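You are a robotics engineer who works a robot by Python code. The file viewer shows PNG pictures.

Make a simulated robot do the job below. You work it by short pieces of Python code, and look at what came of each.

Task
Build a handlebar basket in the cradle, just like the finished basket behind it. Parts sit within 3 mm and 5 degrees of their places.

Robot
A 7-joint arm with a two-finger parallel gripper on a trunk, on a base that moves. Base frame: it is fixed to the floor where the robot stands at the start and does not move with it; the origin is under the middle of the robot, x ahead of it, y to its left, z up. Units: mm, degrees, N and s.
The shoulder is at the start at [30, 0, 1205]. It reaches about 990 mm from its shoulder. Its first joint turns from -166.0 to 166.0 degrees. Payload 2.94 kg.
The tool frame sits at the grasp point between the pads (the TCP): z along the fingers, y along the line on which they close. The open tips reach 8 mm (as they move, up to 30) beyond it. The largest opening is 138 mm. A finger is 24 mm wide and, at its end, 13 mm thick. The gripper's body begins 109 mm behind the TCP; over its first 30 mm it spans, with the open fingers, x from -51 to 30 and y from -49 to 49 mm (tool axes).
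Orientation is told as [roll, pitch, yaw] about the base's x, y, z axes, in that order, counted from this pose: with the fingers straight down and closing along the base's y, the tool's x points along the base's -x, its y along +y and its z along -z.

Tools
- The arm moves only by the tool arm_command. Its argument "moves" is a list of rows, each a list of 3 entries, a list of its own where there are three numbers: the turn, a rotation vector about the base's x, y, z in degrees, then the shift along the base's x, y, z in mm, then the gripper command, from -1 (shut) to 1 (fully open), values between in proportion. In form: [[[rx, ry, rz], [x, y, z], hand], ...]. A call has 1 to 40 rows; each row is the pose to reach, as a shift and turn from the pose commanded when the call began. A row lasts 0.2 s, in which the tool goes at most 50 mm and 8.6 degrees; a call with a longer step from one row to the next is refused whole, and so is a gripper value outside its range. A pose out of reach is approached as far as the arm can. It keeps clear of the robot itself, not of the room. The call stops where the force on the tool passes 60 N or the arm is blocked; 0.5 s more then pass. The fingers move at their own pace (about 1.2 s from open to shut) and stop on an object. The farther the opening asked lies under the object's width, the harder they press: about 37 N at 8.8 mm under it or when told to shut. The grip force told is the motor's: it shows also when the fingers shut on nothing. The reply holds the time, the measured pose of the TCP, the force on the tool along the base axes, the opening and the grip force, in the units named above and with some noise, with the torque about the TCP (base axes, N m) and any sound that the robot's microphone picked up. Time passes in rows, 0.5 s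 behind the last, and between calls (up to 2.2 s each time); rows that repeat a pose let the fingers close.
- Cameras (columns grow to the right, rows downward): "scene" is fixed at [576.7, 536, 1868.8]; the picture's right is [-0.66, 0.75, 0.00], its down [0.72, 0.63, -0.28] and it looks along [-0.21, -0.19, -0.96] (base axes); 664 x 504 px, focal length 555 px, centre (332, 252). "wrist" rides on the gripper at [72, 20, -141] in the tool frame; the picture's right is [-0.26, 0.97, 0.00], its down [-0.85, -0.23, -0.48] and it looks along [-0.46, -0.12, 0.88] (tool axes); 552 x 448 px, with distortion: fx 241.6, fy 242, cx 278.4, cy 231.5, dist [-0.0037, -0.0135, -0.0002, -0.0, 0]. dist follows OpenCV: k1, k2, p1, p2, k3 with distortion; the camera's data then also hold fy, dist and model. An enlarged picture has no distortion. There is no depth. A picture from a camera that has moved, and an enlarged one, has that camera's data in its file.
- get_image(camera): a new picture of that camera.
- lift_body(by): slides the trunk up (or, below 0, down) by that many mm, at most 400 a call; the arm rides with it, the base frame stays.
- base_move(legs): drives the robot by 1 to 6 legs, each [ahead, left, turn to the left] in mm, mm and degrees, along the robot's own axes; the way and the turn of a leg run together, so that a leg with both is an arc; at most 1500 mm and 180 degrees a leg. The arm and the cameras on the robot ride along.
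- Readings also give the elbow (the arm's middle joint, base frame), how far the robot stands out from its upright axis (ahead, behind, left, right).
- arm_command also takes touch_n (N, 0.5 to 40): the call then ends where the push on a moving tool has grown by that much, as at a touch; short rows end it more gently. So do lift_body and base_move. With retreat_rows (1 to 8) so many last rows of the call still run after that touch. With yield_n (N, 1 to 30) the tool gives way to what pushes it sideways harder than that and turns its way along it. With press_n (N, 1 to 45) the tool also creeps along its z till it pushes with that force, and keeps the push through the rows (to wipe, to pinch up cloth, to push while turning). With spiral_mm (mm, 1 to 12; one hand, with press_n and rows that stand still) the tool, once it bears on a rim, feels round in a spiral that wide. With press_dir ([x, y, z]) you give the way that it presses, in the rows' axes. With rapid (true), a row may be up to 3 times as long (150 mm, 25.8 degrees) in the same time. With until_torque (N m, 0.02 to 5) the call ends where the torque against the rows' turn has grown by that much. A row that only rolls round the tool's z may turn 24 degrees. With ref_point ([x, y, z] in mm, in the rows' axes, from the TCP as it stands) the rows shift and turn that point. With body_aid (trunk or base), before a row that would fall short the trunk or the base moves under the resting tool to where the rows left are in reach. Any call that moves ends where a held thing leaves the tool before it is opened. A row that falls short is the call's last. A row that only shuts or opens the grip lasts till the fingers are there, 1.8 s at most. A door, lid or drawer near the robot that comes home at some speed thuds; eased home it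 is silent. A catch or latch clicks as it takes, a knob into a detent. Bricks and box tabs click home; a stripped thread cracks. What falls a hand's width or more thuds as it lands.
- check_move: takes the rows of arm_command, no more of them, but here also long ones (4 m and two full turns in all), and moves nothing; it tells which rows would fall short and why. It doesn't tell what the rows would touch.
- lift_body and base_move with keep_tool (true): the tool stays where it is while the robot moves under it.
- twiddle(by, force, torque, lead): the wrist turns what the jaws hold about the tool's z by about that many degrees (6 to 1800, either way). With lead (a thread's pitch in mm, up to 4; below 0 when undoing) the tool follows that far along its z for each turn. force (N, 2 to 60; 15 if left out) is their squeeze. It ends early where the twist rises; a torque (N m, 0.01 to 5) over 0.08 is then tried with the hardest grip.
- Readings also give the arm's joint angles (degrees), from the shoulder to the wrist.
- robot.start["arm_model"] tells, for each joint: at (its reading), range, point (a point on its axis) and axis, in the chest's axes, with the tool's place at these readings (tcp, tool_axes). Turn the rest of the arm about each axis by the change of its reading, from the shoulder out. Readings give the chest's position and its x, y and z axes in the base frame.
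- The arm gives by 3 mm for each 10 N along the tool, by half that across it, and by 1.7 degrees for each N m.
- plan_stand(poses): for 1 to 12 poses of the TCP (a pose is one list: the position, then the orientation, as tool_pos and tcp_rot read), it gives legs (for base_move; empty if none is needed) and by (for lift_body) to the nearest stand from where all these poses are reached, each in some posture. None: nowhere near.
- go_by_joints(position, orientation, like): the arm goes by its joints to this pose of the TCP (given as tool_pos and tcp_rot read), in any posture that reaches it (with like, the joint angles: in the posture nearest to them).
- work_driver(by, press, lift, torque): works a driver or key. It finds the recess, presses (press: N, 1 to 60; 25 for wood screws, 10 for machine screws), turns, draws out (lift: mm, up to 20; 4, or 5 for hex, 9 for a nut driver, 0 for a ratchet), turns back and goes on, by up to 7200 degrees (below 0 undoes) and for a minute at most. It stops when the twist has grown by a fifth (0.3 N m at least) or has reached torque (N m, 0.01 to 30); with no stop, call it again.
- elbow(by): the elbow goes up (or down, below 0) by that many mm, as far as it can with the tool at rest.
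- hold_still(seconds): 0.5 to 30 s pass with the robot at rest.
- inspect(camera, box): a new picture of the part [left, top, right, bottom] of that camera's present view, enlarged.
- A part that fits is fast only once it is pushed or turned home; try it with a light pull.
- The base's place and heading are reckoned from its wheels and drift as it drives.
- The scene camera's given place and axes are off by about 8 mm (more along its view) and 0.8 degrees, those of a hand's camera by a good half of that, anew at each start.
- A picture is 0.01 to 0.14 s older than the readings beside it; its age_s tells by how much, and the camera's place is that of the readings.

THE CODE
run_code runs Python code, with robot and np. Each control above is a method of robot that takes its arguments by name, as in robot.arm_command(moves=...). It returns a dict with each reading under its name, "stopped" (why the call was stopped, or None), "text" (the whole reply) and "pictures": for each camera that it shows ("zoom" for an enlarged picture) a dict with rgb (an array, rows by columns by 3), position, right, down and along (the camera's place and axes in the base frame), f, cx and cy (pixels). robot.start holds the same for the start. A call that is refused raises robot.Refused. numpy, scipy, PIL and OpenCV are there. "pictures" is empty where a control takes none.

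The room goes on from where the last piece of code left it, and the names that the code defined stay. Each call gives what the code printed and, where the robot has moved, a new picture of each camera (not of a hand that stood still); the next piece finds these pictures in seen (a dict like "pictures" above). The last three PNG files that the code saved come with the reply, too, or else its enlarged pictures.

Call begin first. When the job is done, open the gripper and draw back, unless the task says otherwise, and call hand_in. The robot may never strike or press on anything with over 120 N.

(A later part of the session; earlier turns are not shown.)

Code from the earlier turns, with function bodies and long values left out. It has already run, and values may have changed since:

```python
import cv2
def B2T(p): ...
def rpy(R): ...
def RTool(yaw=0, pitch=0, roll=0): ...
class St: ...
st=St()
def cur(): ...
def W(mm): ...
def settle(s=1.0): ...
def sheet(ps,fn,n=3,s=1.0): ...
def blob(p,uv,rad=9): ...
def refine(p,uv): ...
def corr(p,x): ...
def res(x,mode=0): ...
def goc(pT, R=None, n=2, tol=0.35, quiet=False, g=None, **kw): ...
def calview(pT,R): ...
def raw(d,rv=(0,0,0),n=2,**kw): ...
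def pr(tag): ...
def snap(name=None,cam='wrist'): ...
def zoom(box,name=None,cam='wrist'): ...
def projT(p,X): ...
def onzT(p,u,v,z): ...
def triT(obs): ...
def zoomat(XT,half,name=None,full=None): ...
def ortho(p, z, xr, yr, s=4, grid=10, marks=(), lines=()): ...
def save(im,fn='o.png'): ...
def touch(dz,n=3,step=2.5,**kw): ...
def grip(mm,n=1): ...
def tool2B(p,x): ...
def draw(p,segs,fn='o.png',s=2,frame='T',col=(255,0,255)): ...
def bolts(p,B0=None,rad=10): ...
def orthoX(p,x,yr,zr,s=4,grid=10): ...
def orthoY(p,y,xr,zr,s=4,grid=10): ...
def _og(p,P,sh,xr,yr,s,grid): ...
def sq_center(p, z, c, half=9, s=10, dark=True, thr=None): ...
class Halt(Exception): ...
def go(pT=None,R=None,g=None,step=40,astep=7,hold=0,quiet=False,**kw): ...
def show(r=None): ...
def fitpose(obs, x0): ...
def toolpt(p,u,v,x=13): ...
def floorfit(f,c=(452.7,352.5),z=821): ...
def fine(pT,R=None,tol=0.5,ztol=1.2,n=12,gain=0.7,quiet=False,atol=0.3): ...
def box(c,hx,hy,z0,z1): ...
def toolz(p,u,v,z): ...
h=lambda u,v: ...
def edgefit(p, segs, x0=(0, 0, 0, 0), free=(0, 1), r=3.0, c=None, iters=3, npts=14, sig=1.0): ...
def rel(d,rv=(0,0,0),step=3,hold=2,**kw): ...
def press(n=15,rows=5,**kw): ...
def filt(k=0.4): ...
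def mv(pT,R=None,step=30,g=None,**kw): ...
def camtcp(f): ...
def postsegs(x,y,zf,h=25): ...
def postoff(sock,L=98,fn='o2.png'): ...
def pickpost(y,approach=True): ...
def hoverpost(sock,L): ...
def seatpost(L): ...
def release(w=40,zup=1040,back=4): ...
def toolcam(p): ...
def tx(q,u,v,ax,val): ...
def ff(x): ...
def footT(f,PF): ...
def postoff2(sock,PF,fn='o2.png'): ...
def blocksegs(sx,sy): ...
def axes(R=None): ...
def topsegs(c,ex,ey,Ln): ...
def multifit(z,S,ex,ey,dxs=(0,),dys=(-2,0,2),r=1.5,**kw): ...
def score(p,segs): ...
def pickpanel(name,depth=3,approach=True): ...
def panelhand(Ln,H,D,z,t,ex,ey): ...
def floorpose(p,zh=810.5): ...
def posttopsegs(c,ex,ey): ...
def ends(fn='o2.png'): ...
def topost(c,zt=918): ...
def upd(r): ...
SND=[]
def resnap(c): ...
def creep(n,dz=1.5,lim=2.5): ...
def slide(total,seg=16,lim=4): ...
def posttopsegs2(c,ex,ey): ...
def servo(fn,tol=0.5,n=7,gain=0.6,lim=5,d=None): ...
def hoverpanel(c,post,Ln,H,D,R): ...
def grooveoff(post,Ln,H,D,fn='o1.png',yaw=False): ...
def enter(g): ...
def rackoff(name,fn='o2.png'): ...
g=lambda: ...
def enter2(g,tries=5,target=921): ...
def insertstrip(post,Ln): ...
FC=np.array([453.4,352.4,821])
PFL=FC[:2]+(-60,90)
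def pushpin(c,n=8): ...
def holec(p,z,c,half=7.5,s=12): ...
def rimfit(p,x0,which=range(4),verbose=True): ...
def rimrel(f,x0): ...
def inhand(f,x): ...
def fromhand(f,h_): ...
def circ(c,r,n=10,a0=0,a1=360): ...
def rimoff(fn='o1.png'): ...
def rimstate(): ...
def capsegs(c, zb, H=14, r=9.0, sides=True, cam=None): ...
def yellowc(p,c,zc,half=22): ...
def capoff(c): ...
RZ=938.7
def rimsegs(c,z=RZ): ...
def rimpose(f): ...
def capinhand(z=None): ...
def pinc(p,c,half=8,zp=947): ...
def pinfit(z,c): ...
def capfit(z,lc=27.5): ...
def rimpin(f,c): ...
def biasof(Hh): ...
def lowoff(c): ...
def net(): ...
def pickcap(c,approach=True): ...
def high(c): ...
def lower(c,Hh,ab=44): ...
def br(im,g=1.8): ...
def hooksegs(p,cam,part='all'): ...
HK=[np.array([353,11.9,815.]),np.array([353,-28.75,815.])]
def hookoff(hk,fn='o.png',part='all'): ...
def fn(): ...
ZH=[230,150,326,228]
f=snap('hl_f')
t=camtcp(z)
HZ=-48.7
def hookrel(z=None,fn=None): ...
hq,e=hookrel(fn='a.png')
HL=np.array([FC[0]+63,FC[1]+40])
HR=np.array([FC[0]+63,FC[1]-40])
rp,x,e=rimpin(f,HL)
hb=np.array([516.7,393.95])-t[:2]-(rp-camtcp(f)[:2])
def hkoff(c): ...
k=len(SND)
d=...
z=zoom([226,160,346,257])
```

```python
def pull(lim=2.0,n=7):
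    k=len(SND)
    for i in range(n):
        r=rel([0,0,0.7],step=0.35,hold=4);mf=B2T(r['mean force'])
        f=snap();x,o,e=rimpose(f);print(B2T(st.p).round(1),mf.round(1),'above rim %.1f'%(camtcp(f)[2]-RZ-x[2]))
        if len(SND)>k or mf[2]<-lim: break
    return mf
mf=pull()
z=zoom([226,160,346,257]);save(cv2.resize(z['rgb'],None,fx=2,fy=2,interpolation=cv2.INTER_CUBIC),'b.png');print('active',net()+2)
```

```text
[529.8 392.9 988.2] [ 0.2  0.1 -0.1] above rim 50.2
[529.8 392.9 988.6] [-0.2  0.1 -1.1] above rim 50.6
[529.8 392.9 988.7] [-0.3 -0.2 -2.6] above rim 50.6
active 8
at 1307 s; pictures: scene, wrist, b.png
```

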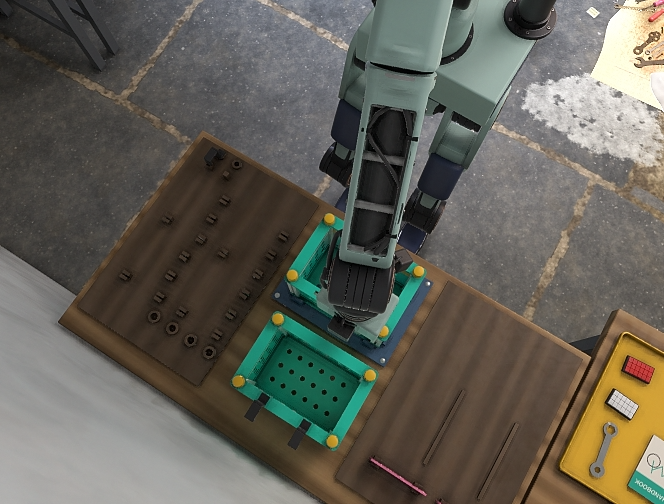

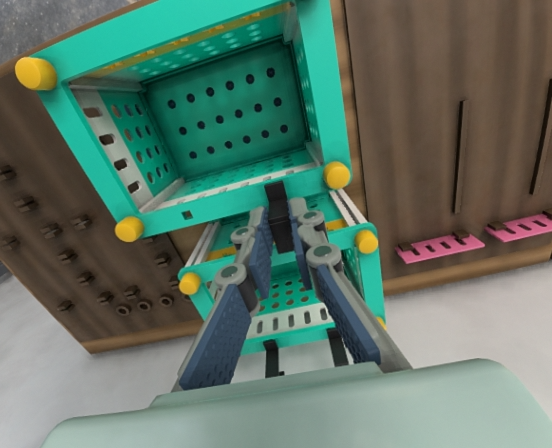

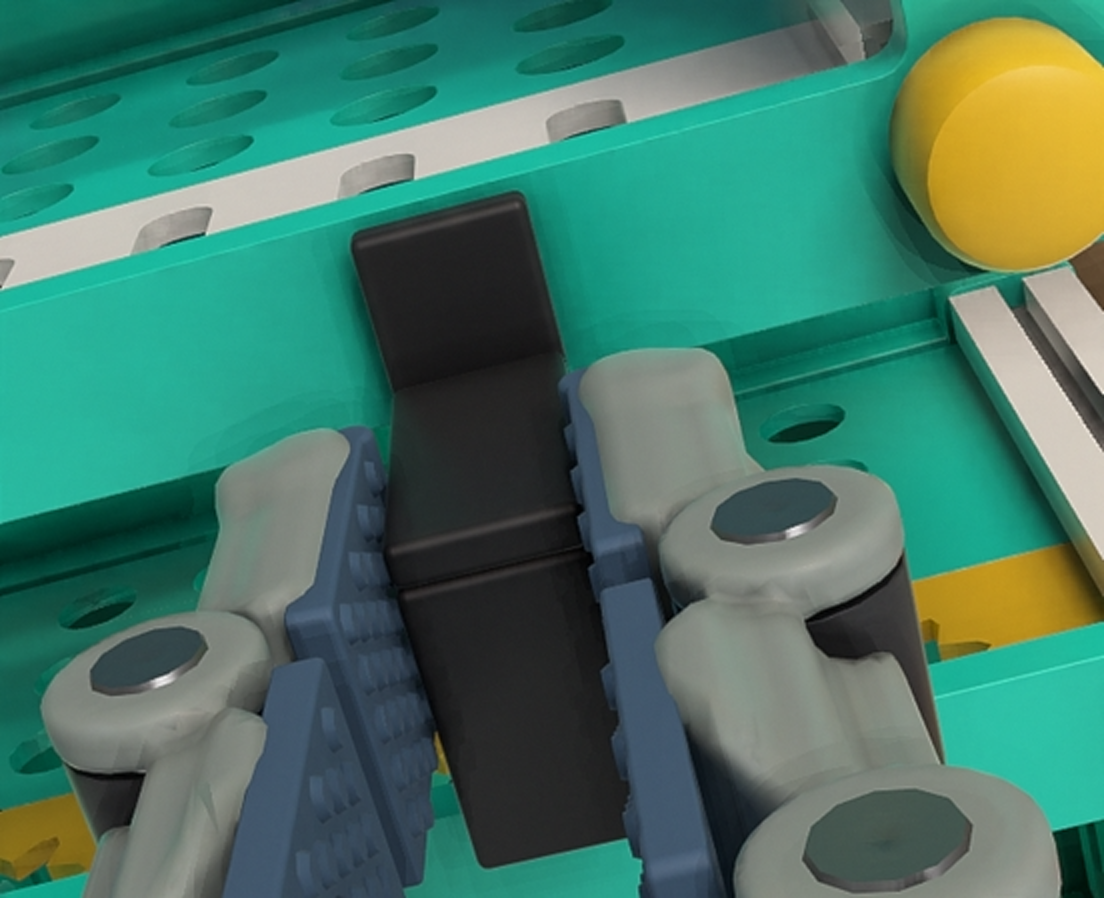

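```python
rel([0,0,-1.2],step=0.6,hold=2);grip(30);show();st.cp=st.p.copy()
rel([0,0,25],step=4);mv([cur()[0],cur()[1],1045],step=15);show()
z=zoom([226,150,346,247]);save(cv2.resize(z['rgb'],None,fx=2,fy=2,interpolation=cv2.INTER_CUBIC),'b.png')
grip(26);mv([365.5,-28.75,1045]);mv([365.5,-28.75,940]);mv([365.5,-28.75,892],step=10);show()
d=hookoff(HK[1]);assert np.linalg.norm(d)<4
rel([.6*d[0],.6*d[1],0])
r=rel([0,0,-28],step=2.5,hold=2,touch_n=3);show();assert not r['stopped']
print(servo(lambda:(hookoff(HK[1])+[0,-0.4])*[0.4,1],tol=0.5))
print('active',net()+2)
```

```text
T [530.1 392.9 988.6] rpy [ 0.5 -0.5 -0.3] F [-0.2 -0.3 -1. ] Tq [-1.  1.  0.] w 29.8 gf 0.3 
T [ 527.9  393.6 1045.9] rpy [ 0.5 -0.5 -0.3] F [-0.6  0.  -0.4] Tq [-2.  0. -1.] w 29.8 gf 0.2 
T [366.9 -26.6 889.4] rpy [ 0.5 -0.3 -0.2] F [ 0.1 -1.3  0. ] Tq [ 2. -2.  0.] w 25.5 gf 0.1 
hook [352.38 -28.89] (0.51, 0.99) d [-1.11 -1.88] tz 890.7 T [366.9 -26.6 889.4]
T [367.4 -28.5 863.6] rpy [ 0.4 -0.4 -0.2] F [ 0.8  0.3 -0.2] Tq [ 1. -1. -3.] w 25.5 gf 0.1 
hook [353.86 -29.11] (0.48, 0.98) d [-1.72 -0.82] tz 862.6 T [367.4 -28.5 863.6]
hook [352.47 -28.72] (0.43, 0.98) d [-0.16 -0.33] tz 863.3 T [367.1 -29.5 862.3]
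hook [352.42 -28.69] (0.48, 0.98) d [-0.21 -0.3 ] tz 863.3 T [367.1 -29.6 862.3]
hook [354.8  -29.48] (0.7, 0.99) d [2.39 1.31] tz 864.7 T [365.8 -31.1 862.9]
hook [354.6 -31. ] (0.54, 0.92) d [0.42 0.71] tz 863.4 T [366.  -30.3 861.3]
True
active 8
at 1325 s; pictures: scene, wrist, b.png, o.png
```

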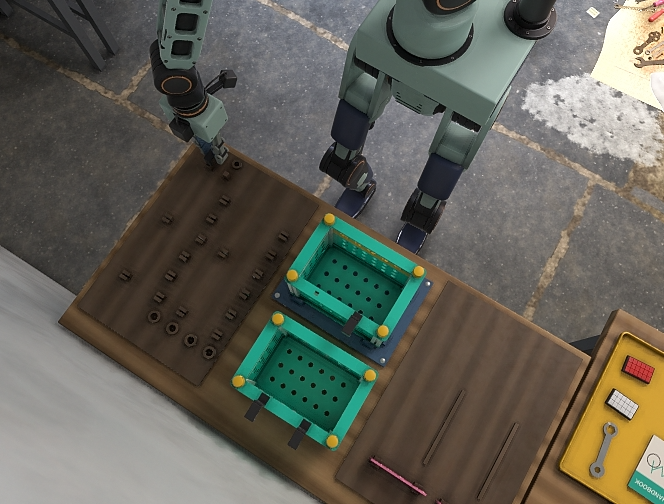

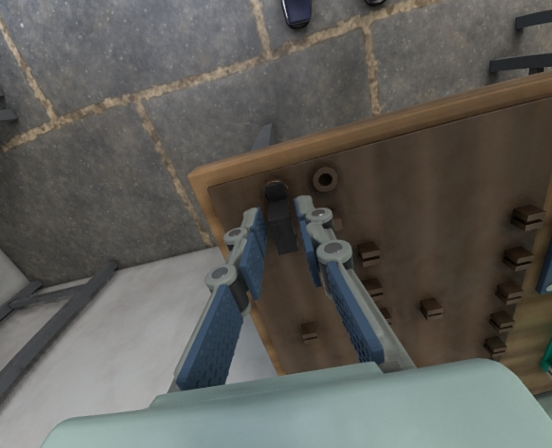

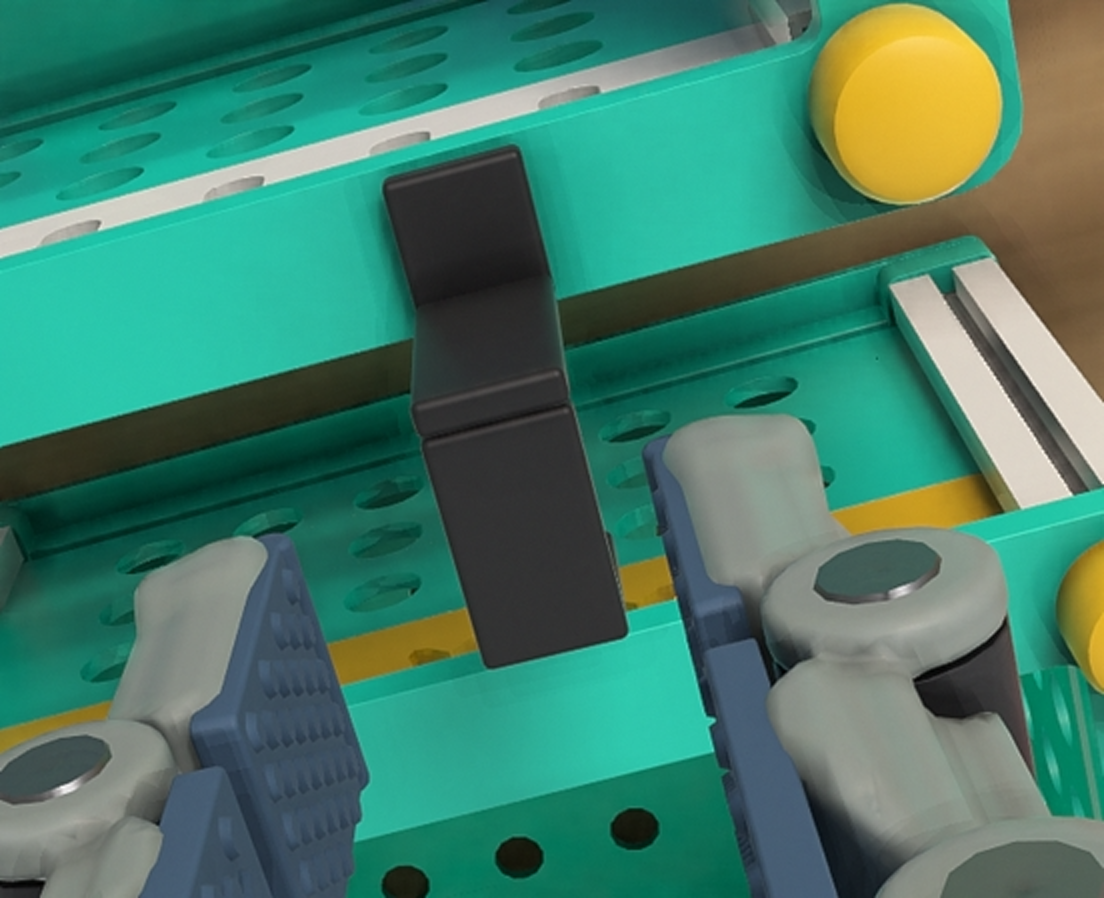

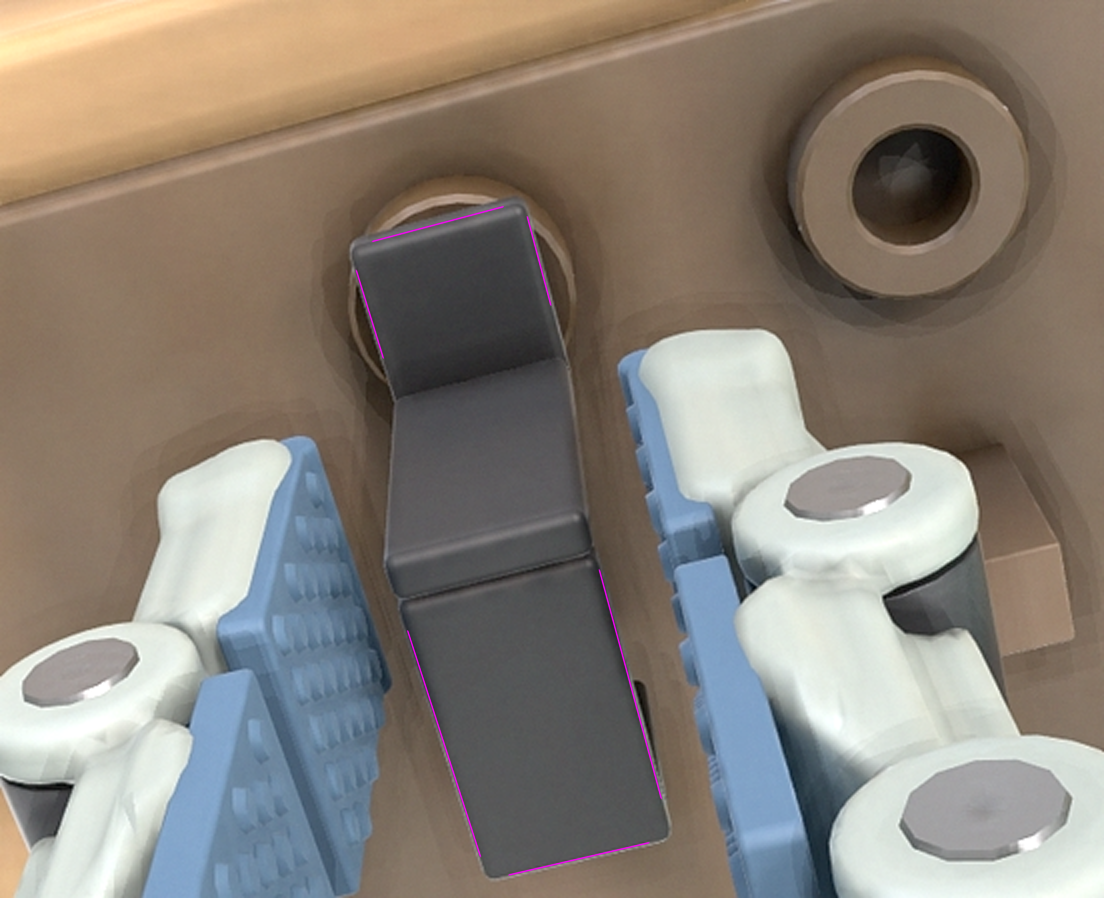

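```python
grip(20,1);grip(12.5,1);show()
d=hookoff(HK[1],None);print('peg-tcp',(st.hp-st.t).round(2))
r=rel([0,0,20],step=2.5,hold=2,touch_n=6);show();assert not r['stopped']
HZ=-47.6
print(hookrel())
mv([cur()[0],cur()[1],1050],step=20)
mv([HR[0]+13,HR[1]+0.5,1050],step=25);settle(0.6);show()
print(hookrel(fn='b.png'))
f=snap('hr_f');z=zoom(ZH,'hr_z');t=camtcp(z);x,o,e=rimpose(f);print(x,e,t)
im=ortho(z,RZ+x[2],(HR[0]-16,HR[0]+16),(HR[1]-16,HR[1]+16),25,grid=2);save(im,'a.png')
draw(f,o,'c.png')
```

```text
T [366.  -30.3 861.3] rpy [ 0.4 -0.4 -0.2] F [-0.1  0.1  0.4] Tq [1. 5. 1.] w 16.2 gf 11.1 
hook [353.18 -31.23] (1.23, 0.64) d [-1.    0.48] tz 863.5 T [366.  -30.3 861.3]
peg-tcp [-13.5    0.88 -48.51]
T [367.5 -31.3 884.1] rpy [ 0.4 -0.4 -0.2] F [ 0.1  0.5 -0.5] Tq [ 0. -3.  3.] w 16.2 gf 11.1 
(array([-13.13,   0.99]), (0.25, 0.93))
T [ 531.3  314.7 1049.2] rpy [ 0.5 -0.5 -0.4] F [-0.3  0.2 -0.8] Tq [-1.  1.  3.] w 16.2 gf 11.3 
(array([-13.04,   0.91]), (0.19, 0.73))
[ 0.79  1.87 -0.78  0.  ] (0.04, 0.99) [ 532.32  313.72 1049.52]
at 1336 s; pictures: scene, wrist, b.png, a.png, c.png
```

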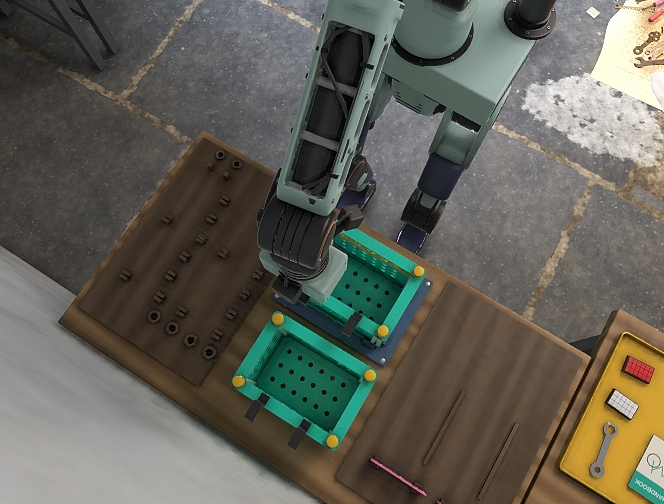

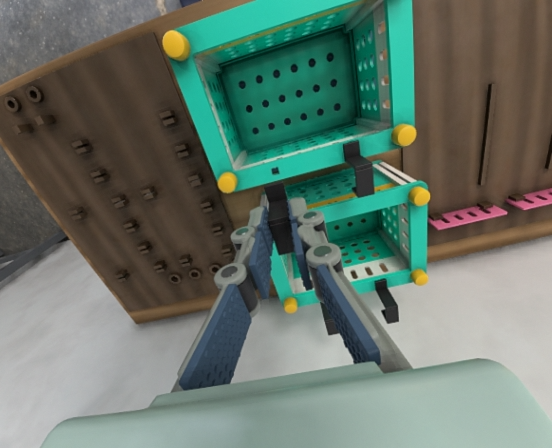

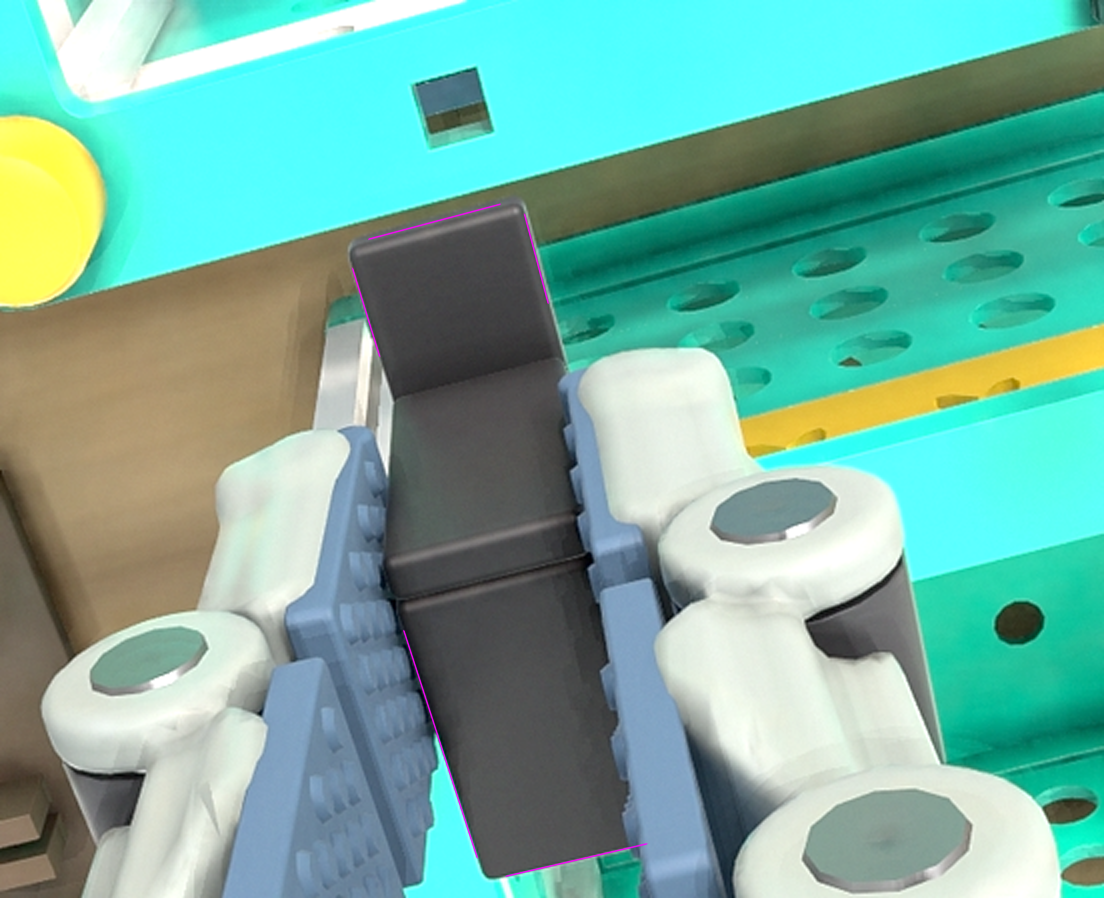

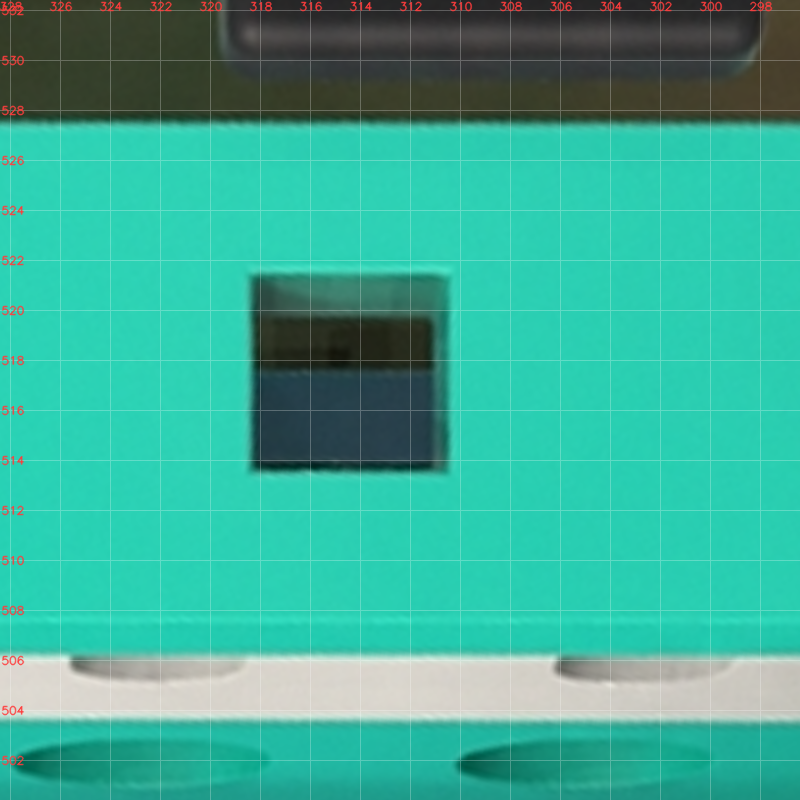

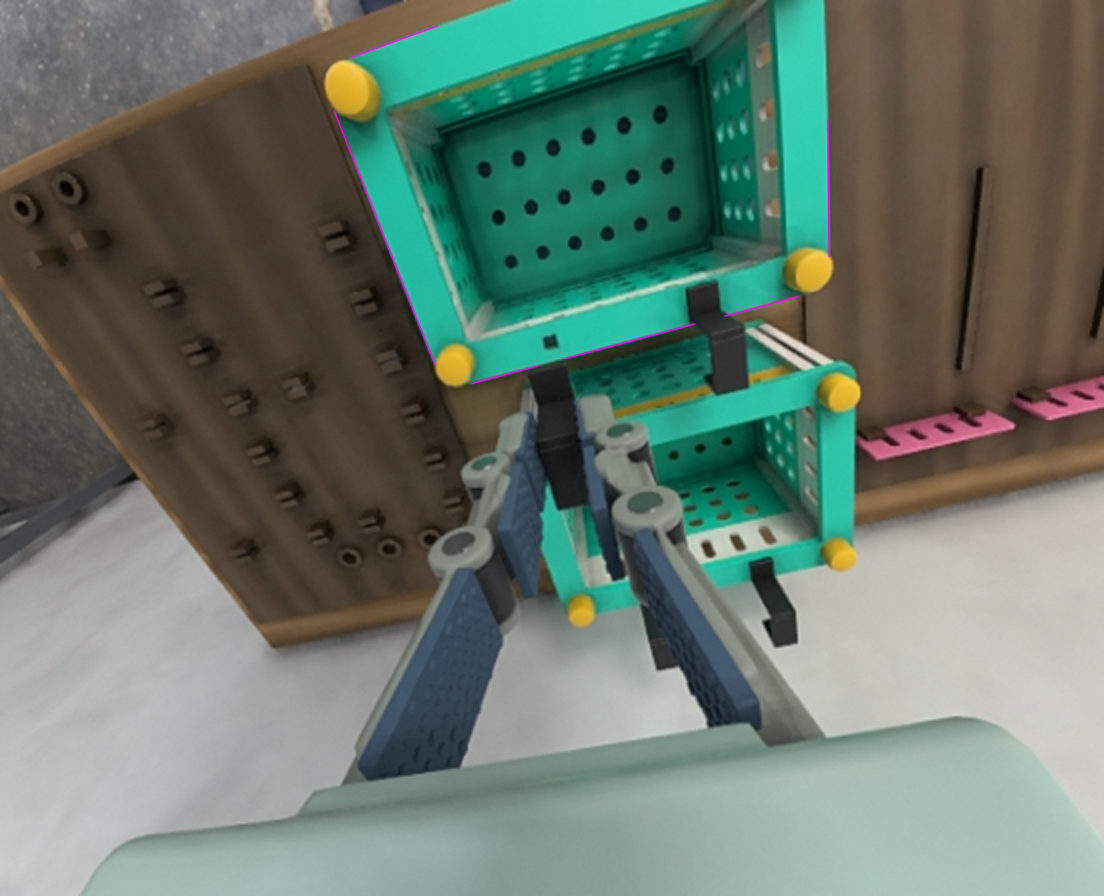

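```python
hb=np.array([0.1,0.15])
d=hkoff(HR);rel([d[0],d[1],0]);d=hkoff(HR)
rel([0,0,-(st.ab-15)],step=5)
print(servo(lambda:hkoff(HR),tol=0.55))
for i in range(12):
    ok=creep(1,1.3,2.5);d=hkoff(HR)
    if not ok or st.ab<4.0: break
    if np.linalg.norm(d)>0.6 and st.ab>6.5: rel([.6*d[0],.6*d[1],0])
z=zoom([226,160,346,257]);save(cv2.resize(z['rgb'],None,fx=2,fy=2,interpolation=cv2.INTER_CUBIC),'b.png')
```

```text
d [-1.99 -0.22] hq [-13.04   0.92] foot above rim 64.1 (0.03, 0.99) yaw -0.02 T [ 531.3  314.7 1049.2]
d [0.73 0.15] hq [-13.16   1.3 ] foot above rim 63.9 (0.11, 1.0) yaw -0.12 T [ 529.4  314.  1048.1]
d [1.43 1.16] hq [-13.21   0.91] foot above rim 15.4 (0.13, 1.0) yaw -0.20 T [528.7 312.  999.6]
d [0.39 0.51] hq [-13.19   0.81] foot above rim 15.6 (0.05, 0.99) yaw -0.22 T [ 528.6  313.7 1001. ]
d [-0.88  0.06] hq [-13.08   1.31] foot above rim 15.4 (0.02, 0.99) yaw -0.14 T [ 529.6  312.5 1001.1]
d [0.13 0.56] hq [-13.18   0.9 ] foot above rim 15.4 (0.03, 0.99) yaw -0.26 T [ 529.2  313.8 1000.5]
d [0.05 0.46] hq [-13.16   0.92] foot above rim 15.4 (0.04, 0.99) yaw -0.28 T [ 529.3  313.8 1000.5]
True
999.3 F [0.18 0.06 0.49] Tq [ 1. -0.  0.] yaw -0.4 
d [1.39 0.96] hq [-13.22   0.88] foot above rim 14.4 (0.01, 1.0) yaw -0.14 T [529.5 311.6 999.3]
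998.0 F [-0.33  0.04 -0.14] Tq [-1. -3. -1.] yaw -0.4 
d [0.01 0.03] hq [-13.57   1.05] foot above rim 13.7 (0.03, 0.99) yaw -0.15 T [529.8 314.4 998. ]
998.3 F [-0.42  0.   -0.02] Tq [ 0. -3. -2.] yaw -0.4 
d [-0.88 -0.57] hq [-13.32   0.93] foot above rim 12.2 (0.05, 1.0) yaw -0.21 T [529.4 313.9 998.3]
996.2 F [0.31 0.09 0.01] Tq [1. 4. 0.] yaw -0.4 
d [ 0.84 -0.92] hq [-13.14   0.71] foot above rim 10.5 (0.21, 1.0) yaw -0.13 T [530.1 314.3 996.2]
995.0 F [ 0.12  0.12 -0.11] Tq [0. 0. 1.] yaw -0.4 
d [ 0.33 -0.04] hq [-13.3    1.03] foot above rim 9.4 (0.12, 1.0) yaw -0.20 T [529.2 314.3 995. ]
993.8 F [ 0.07  0.09 -0.31] Tq [-2. -1. -1.] yaw -0.4 
d [ 0.33 -0.26] hq [-13.5    0.52] foot above rim 8.5 (0.18, 1.0) yaw -0.17 T [528.6 313.4 993.8]
992.6 F [ 0.23  0.17 -0.69] Tq [ 2. -0.  3.] yaw -0.4 
d [-0.86 -0.73] hq [-13.13   0.94] foot above rim 7.2 (0.04, 1.0) yaw -0.06 T [530.2 312.7 992.6]
991.4 F [ 0.27 -0.17 -0.2 ] Tq [ 2. -1. -1.] yaw -0.4 
d [-0.46  0.39] hq [-13.17   0.97] foot above rim 5.5 (0.2, 0.99) yaw -0.18 T [529.5 312.9 991.4]
989.7 F [-0.32  0.6  -0.2 ] Tq [ 4. -1. -2.] yaw -0.4 
d [0.01 0.36] hq [-13.21   0.65] foot above rim 4.0 (0.22, 0.99) yaw -0.35 T [528.9 312.3 989.7]
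986.8 F [0.2  0.29 0.18] Tq [-2.  2. -1.] yaw -0.4 
d [-0.04  0.41] hq [-13.24   0.93] foot above rim 2.9 (0.18, 0.98) yaw -0.30 T [529.4 313.5 986.8]
at 1356 s; pictures: scene, wrist, b.png
```

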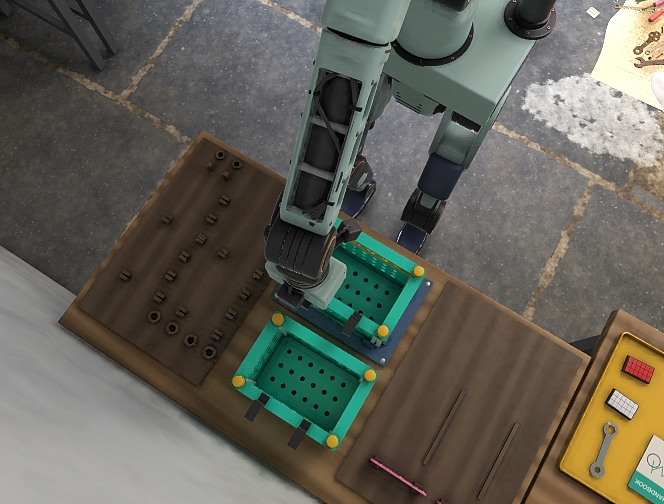

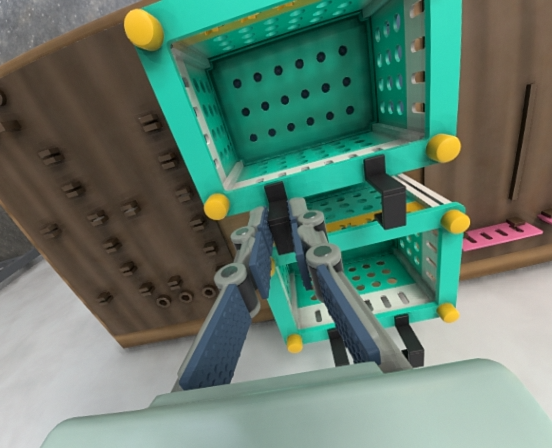

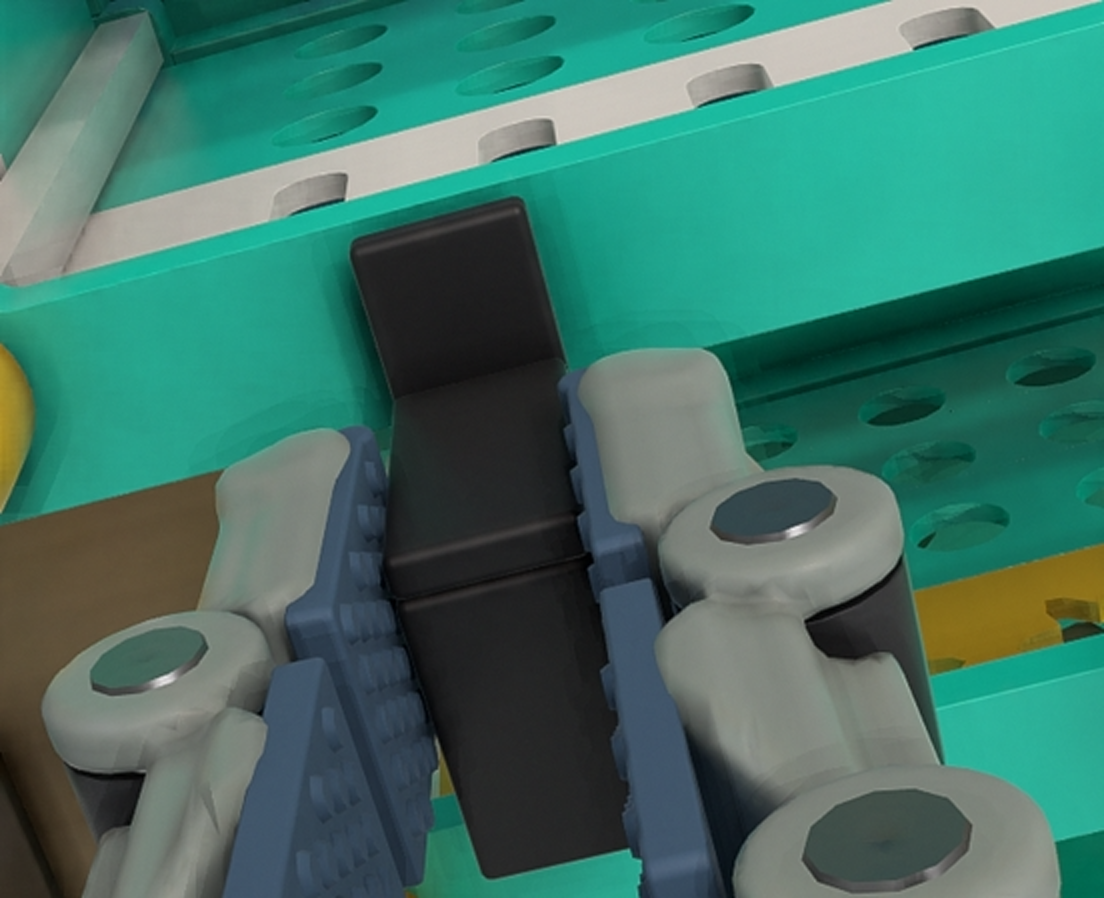

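```python
k=len(SND)
for i in range(6):
    ok=creep(1,1.0,3.5);d=hkoff(HR)
    if not ok or len(SND)>k: break
show();print('active',net()+2)
if len(SND)>k: mf=pull()
z=zoom([226,160,346,257]);save(cv2.resize(z['rgb'],None,fx=2,fy=2,interpolation=cv2.INTER_CUBIC),'b.png');print('active',net()+2)
```

```text
987.0 F [-0.03  0.28 -0.47] Tq [5. 0. 0.] yaw -0.4 
d [-0.35  0.53] hq [-12.86   0.97] foot above rim 1.8 (0.07, 0.99) yaw -0.37 T [528.5 311.8 987. ]
985.1 F [0.12 0.32 1.07] Tq [-1.  0.  4.] yaw -0.4 
d [-0.15  0.27] hq [-13.33   0.96] foot above rim 1.0 (0.2, 0.98) yaw -0.29 T [528.7 312.8 985.1]
  ## t=1360.0 heard: snap
985.2 F [0.36 0.55 4.05] Tq [-3.  1.  1.] yaw -0.4 STOP
d [-0.38 -0.1 ] hq [-13.3    0.81] foot above rim 1.0 (0.2, 0.99) yaw -0.30 T [529.  313.1 985.2]
T [529.  313.1 985.2] rpy [ 0.5 -0.5 -0.4] F [ 0.3 -0.5 -0.1] Tq [-3.  1.  1.] w 16.2 gf 11.4 STOP stopped in row 4: the force on the tool changed by as much as was asked; the commanded pose now lies on the row's line, as far along as the tool got
    ['heard: snap']
active 9
[529.8 313.6 986.6] [-0.5 -0.4 -0.2] above rim 48.5
[529.8 313.5 987. ] [-0.2 -0.3 -1.7] above rim 48.3
[527.9 313.3 987.1] [-0.6  0.8 -3.4] above rim 48.6
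active 9
at 1364 s; pictures: scene, wrist, b.png
```

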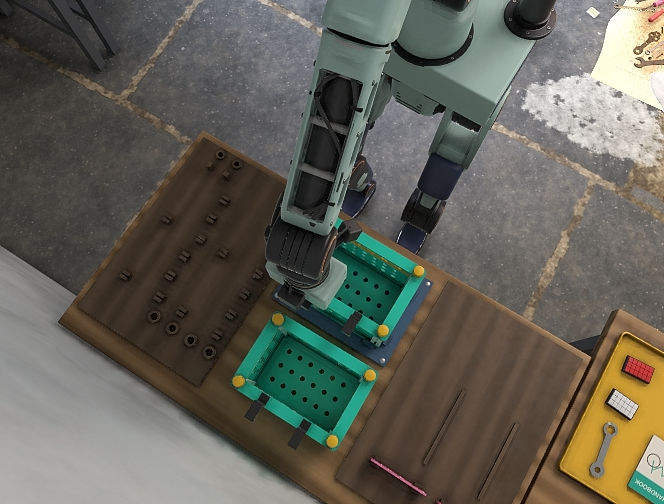

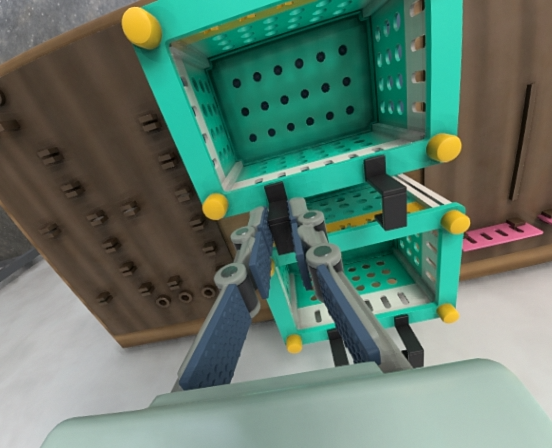

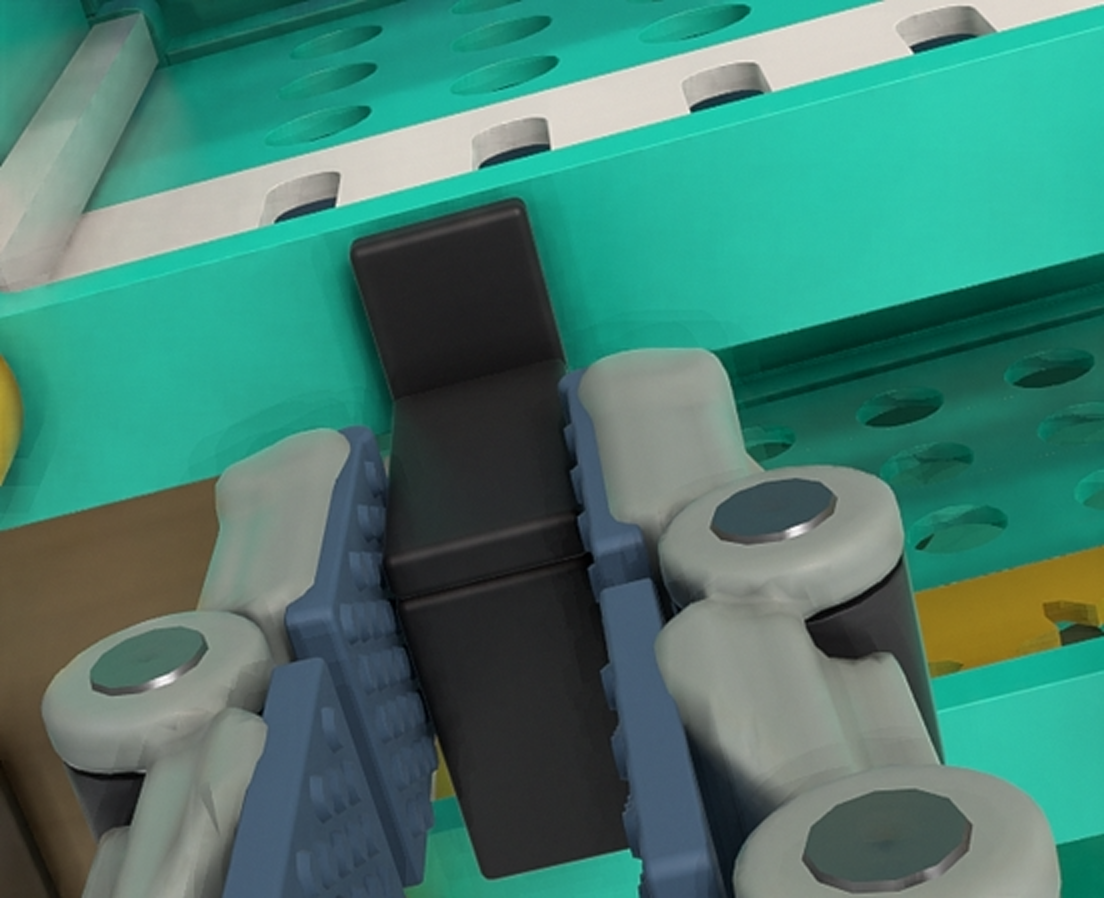

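```python
rel([0,0,-1.4],step=0.7,hold=2);grip(30);show();st.cp=st.p.copy()
rel([0,0,25],step=4);mv([cur()[0],cur()[1],1045],step=15);show()
z=zoom([226,150,346,247]);save(cv2.resize(z['rgb'],None,fx=2,fy=2,interpolation=cv2.INTER_CUBIC),'b.png')
grip(1.5)
c=PFL+np.array([-3,-32]) if len(PFL)==2 else np.array(PFL[:2])+[-3,-32]
mv([c[0],c[1],1045],RTool(0));mv([c[0],c[1],1000],step=15);mv([c[0],c[1],976],step=6);show()
z=zoom([216,160,356,274]);save(cv2.resize(z['rgb'],None,fx=2,fy=2,interpolation=cv2.INTER_CUBIC),'a.png');print('active',net()+2)
```

```text
T [530.3 313.2 986. ] rpy [ 0.4 -0.2 -0. ] F [-0.3  0.1  1. ] Tq [-3. -2. -2.] w 29.0 gf 0.1 
T [ 528.   313.7 1046.8] rpy [ 0.5 -0.2 -0.1] F [0.3 0.2 0.2] Tq [-2.  0. -1.] w 29.6 gf 0.0 
T [392.9 411.7 974.5] rpy [ 0.4 -0.2 -0. ] F [0.1 0.1 0.3] Tq [1. 1. 2.] w 0.0 gf 29.2 
active 9
at 1374 s; pictures: scene, wrist, b.png, a.png
```

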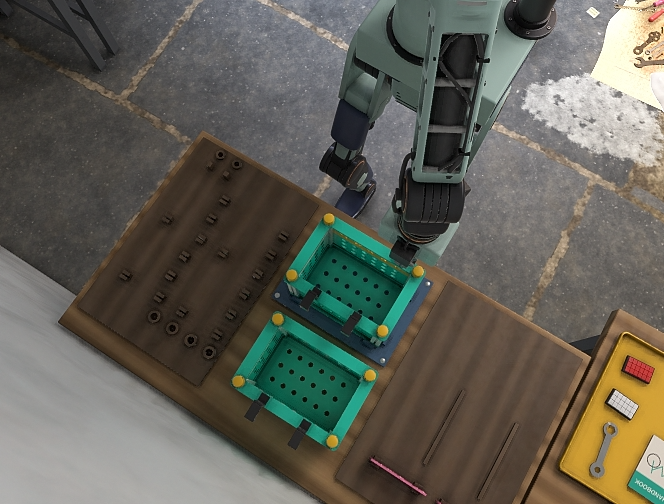

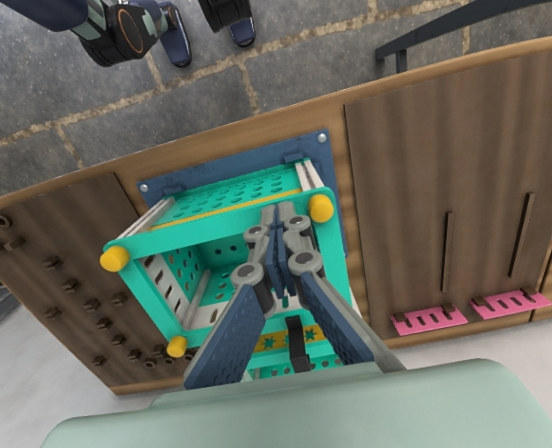

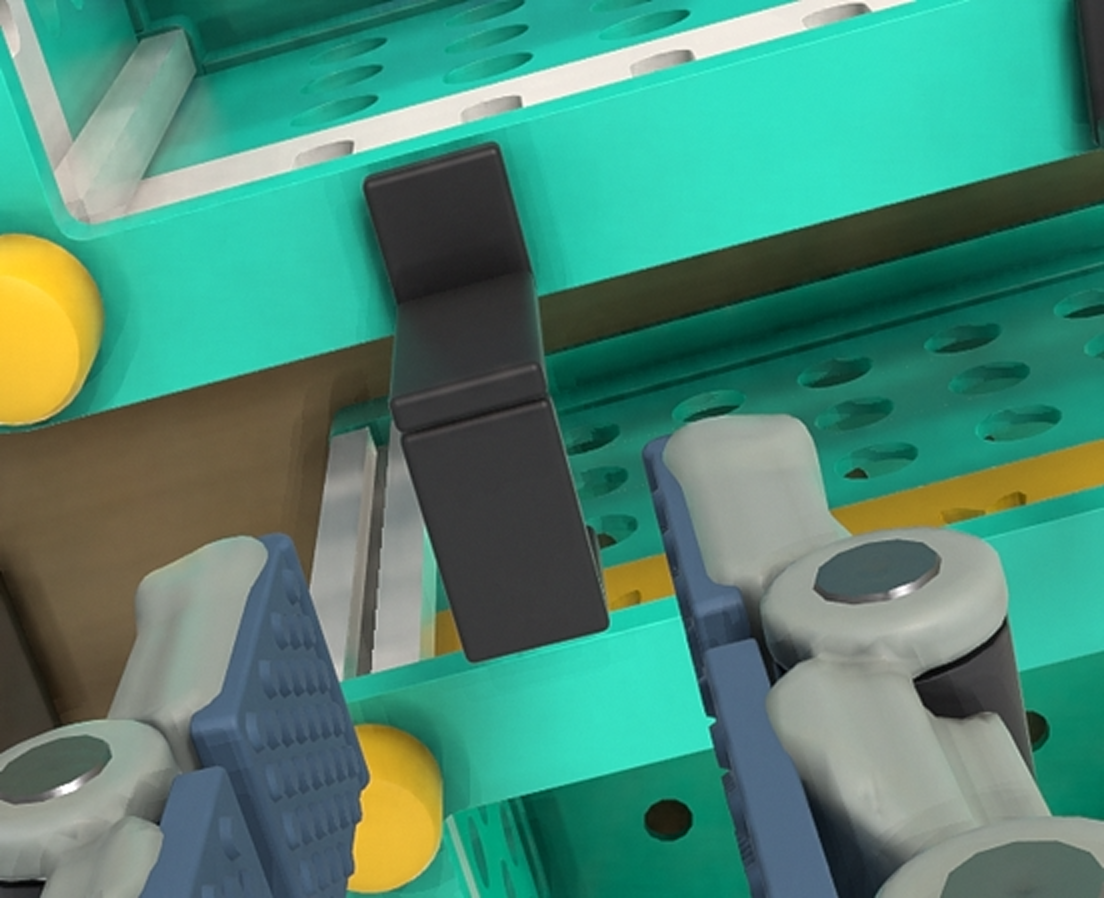

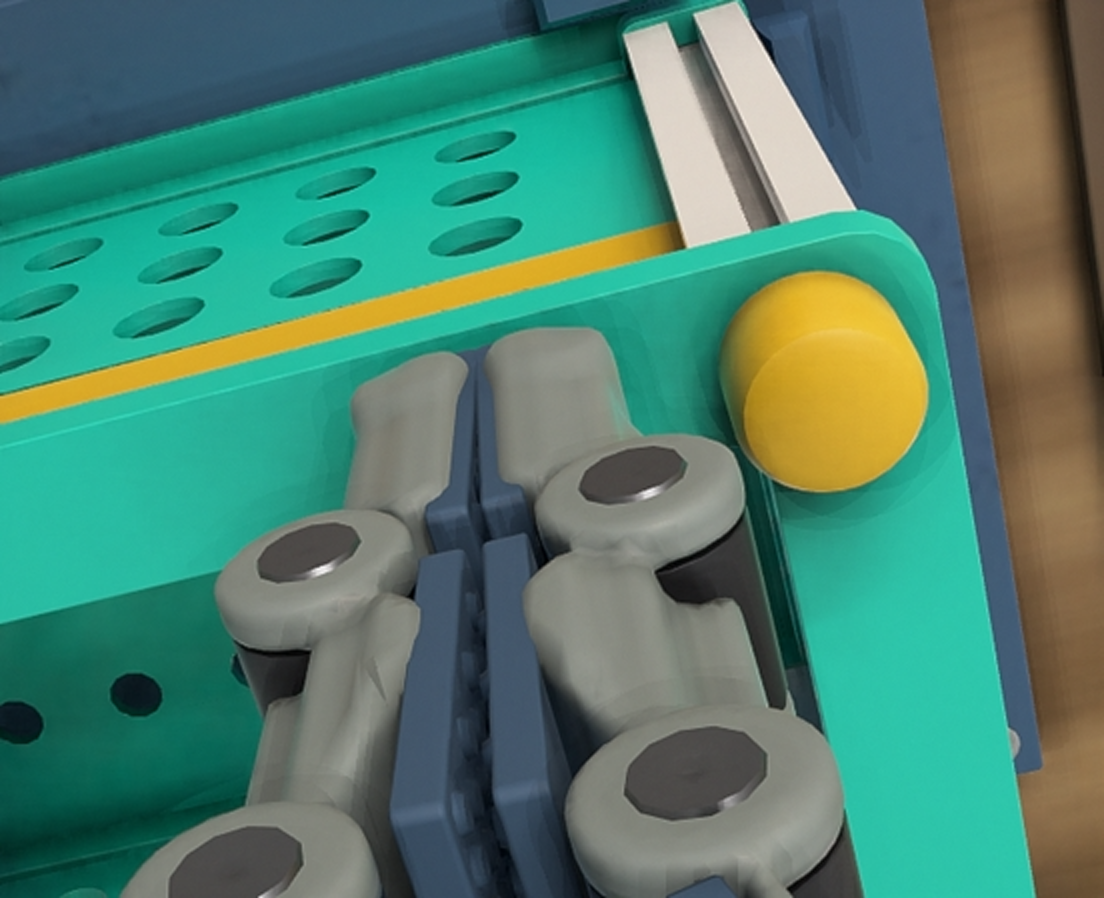

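```python
k=len(SND)
r=rel([0,0,-12],step=0.8,hold=0,touch_n=4.5);show()
for i in range(5):
    if len(SND)>k: break
    r=rel([0,0,-0.7],step=0.35,hold=4);mf=B2T(r['mean force']);print(B2T(st.p).round(1),mf.round(1))
    if mf[2]>8: break
print('active',net()+2)
```

```text
T [388.6 410.4 963.6] rpy [ 0.5 -0.2 -0.1] F [0.2 0.6 0.3] Tq [ 0. -3.  1.] w 0.0 gf 29.8 
  ## t=1378.2 heard: pop, snap
[388.8 410.7 963.6] [-1.4 -0.5  6. ]
active 9
at 1378 s; pictures: scene, wrist
```

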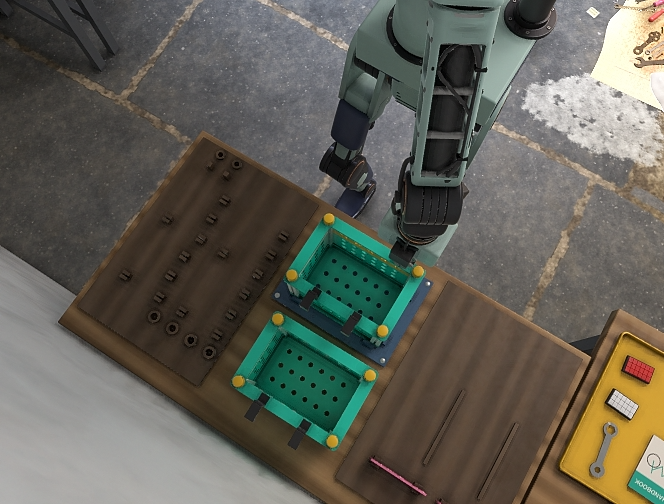

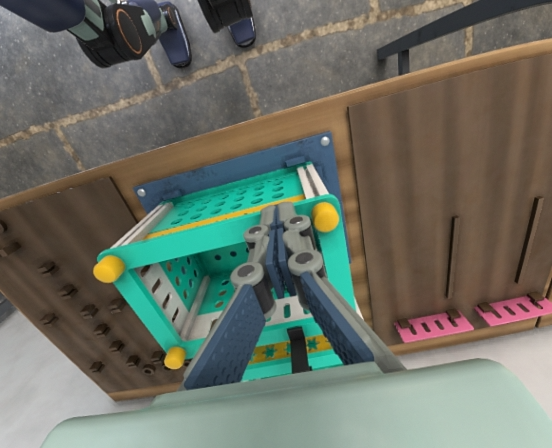

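```python
rel([0,0,5],step=1.0);st.cp=st.p.copy();rel([0,0,25],step=6);mv([cur()[0],cur()[1],1045],step=15);show();print('active',net()+2)
print(st.r['text'])
```

```text
## t=1379.7 heard: pop
T [ 389.6  408.4 1045.9] rpy [ 0.5 -0.2 -0.1] F [-0.2  0.1 -0.2] Tq [ 1. -0. -2.] w 0.0 gf 29.7 
active 8
t: 1382.5
tool_pos: [313.2, 469.6, 1045.9]
tcp_rot: [0.5, -0.2, 9.9]
ft_force: [-0.2, 0.1, -0.2]
wrist_torque: [0.01, 0.0, -0.02]
width: 0.0
gripper_force: 29.7
joint angles: [-16.9, 13.3, 9.2, 123.1, -2.6, 43.5, 27.3]
elbow: [102.2, 306.3, 1544.8]
joints allow a turn about the tool's z of: [150.0, -250.0]
trunk travel left (down, up): [-424.0, 30.0]
robot x, y, heading: [-33.5, 245.9, 9.5]
stands out: [428.0, 283.0, 290.0, 283.0]
chest position: [-30.6, 246.3, 1204.3]
chest axes: [[0.9866, 0.1629, -0.0002], [-0.1629, 0.9866, -0.0001], [0.0002, 0.0001, 1.0]]
at 1383 s; pictures: scene, wrist
```

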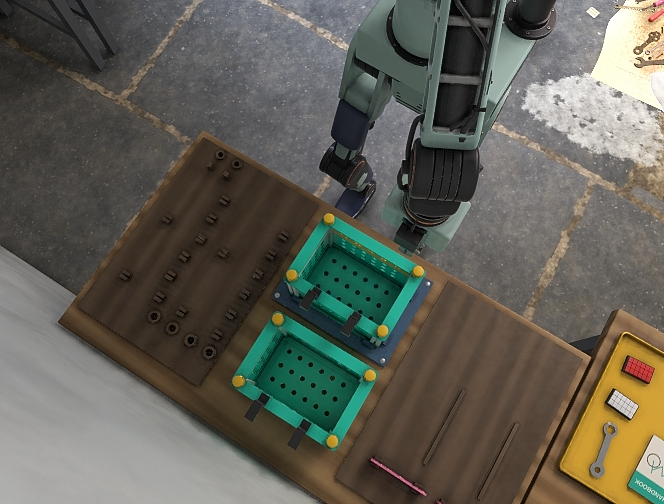

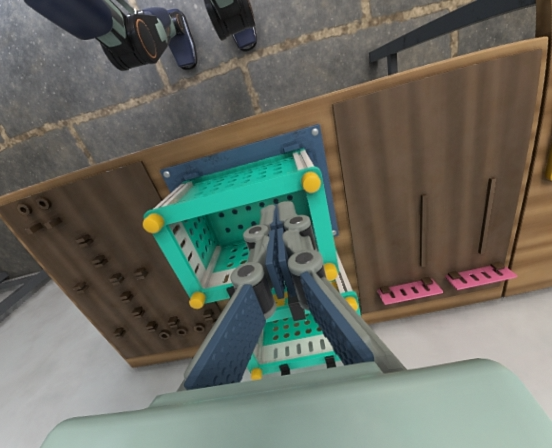

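```python
c=np.array([PFL[0]+9,FC[1]+1.5])
mv([c[0],c[1],1045],RTool(0));mv([c[0],c[1],1000],step=15);mv([c[0],c[1],972],step=6);settle(1);show()
def tr(by,**kw):
    r=upd(robot.lift_body(by=by,**kw));st.cp=st.p.copy();return r
def pix():
    z=zoom([300,150,420,247]);return cv2.cvtColor(z['rgb'],cv2.COLOR_RGB2GRAY).astype(np.float32)
a=pix()
for by in(-1,-1,1,1):
    try:
        r=tr(by);b=pix();print(by,B2T(st.p).round(1),r['t'],r['stopped'],np.round(cv2.phaseCorrelate(a,b)[0],2),r.get('chest position'))
    except robot.Refused as e: print('refused',e);break
```

```text
T [401.3 352.8 972.1] rpy [ 0.5 -0.2 -0.1] F [-0.6 -0.4  0.1] Tq [1. 2. 3.] w 0.0 gf 29.1 
-1 [401.2 352.9 970.2] 1387.7 None [0.53 0.44] [-30.6, 246.2, 1204.3]
-1 [401.7 352.5 970.1] 1388.3 None [0.71 0.58] [-30.6, 246.2, 1204.3]
1 [401.3 353.3 971.4] 1388.8 None [0.79 0.81] [-30.8, 246.2, 1204.3]
1 [401.7 352.4 971.3] 1389.3 None [0.44 0.26] [-30.8, 246.2, 1204.3]
at 1389 s; pictures: scene, wrist, 2068_zoom.png, 2070_zoom.png, 2072_zoom.png
```

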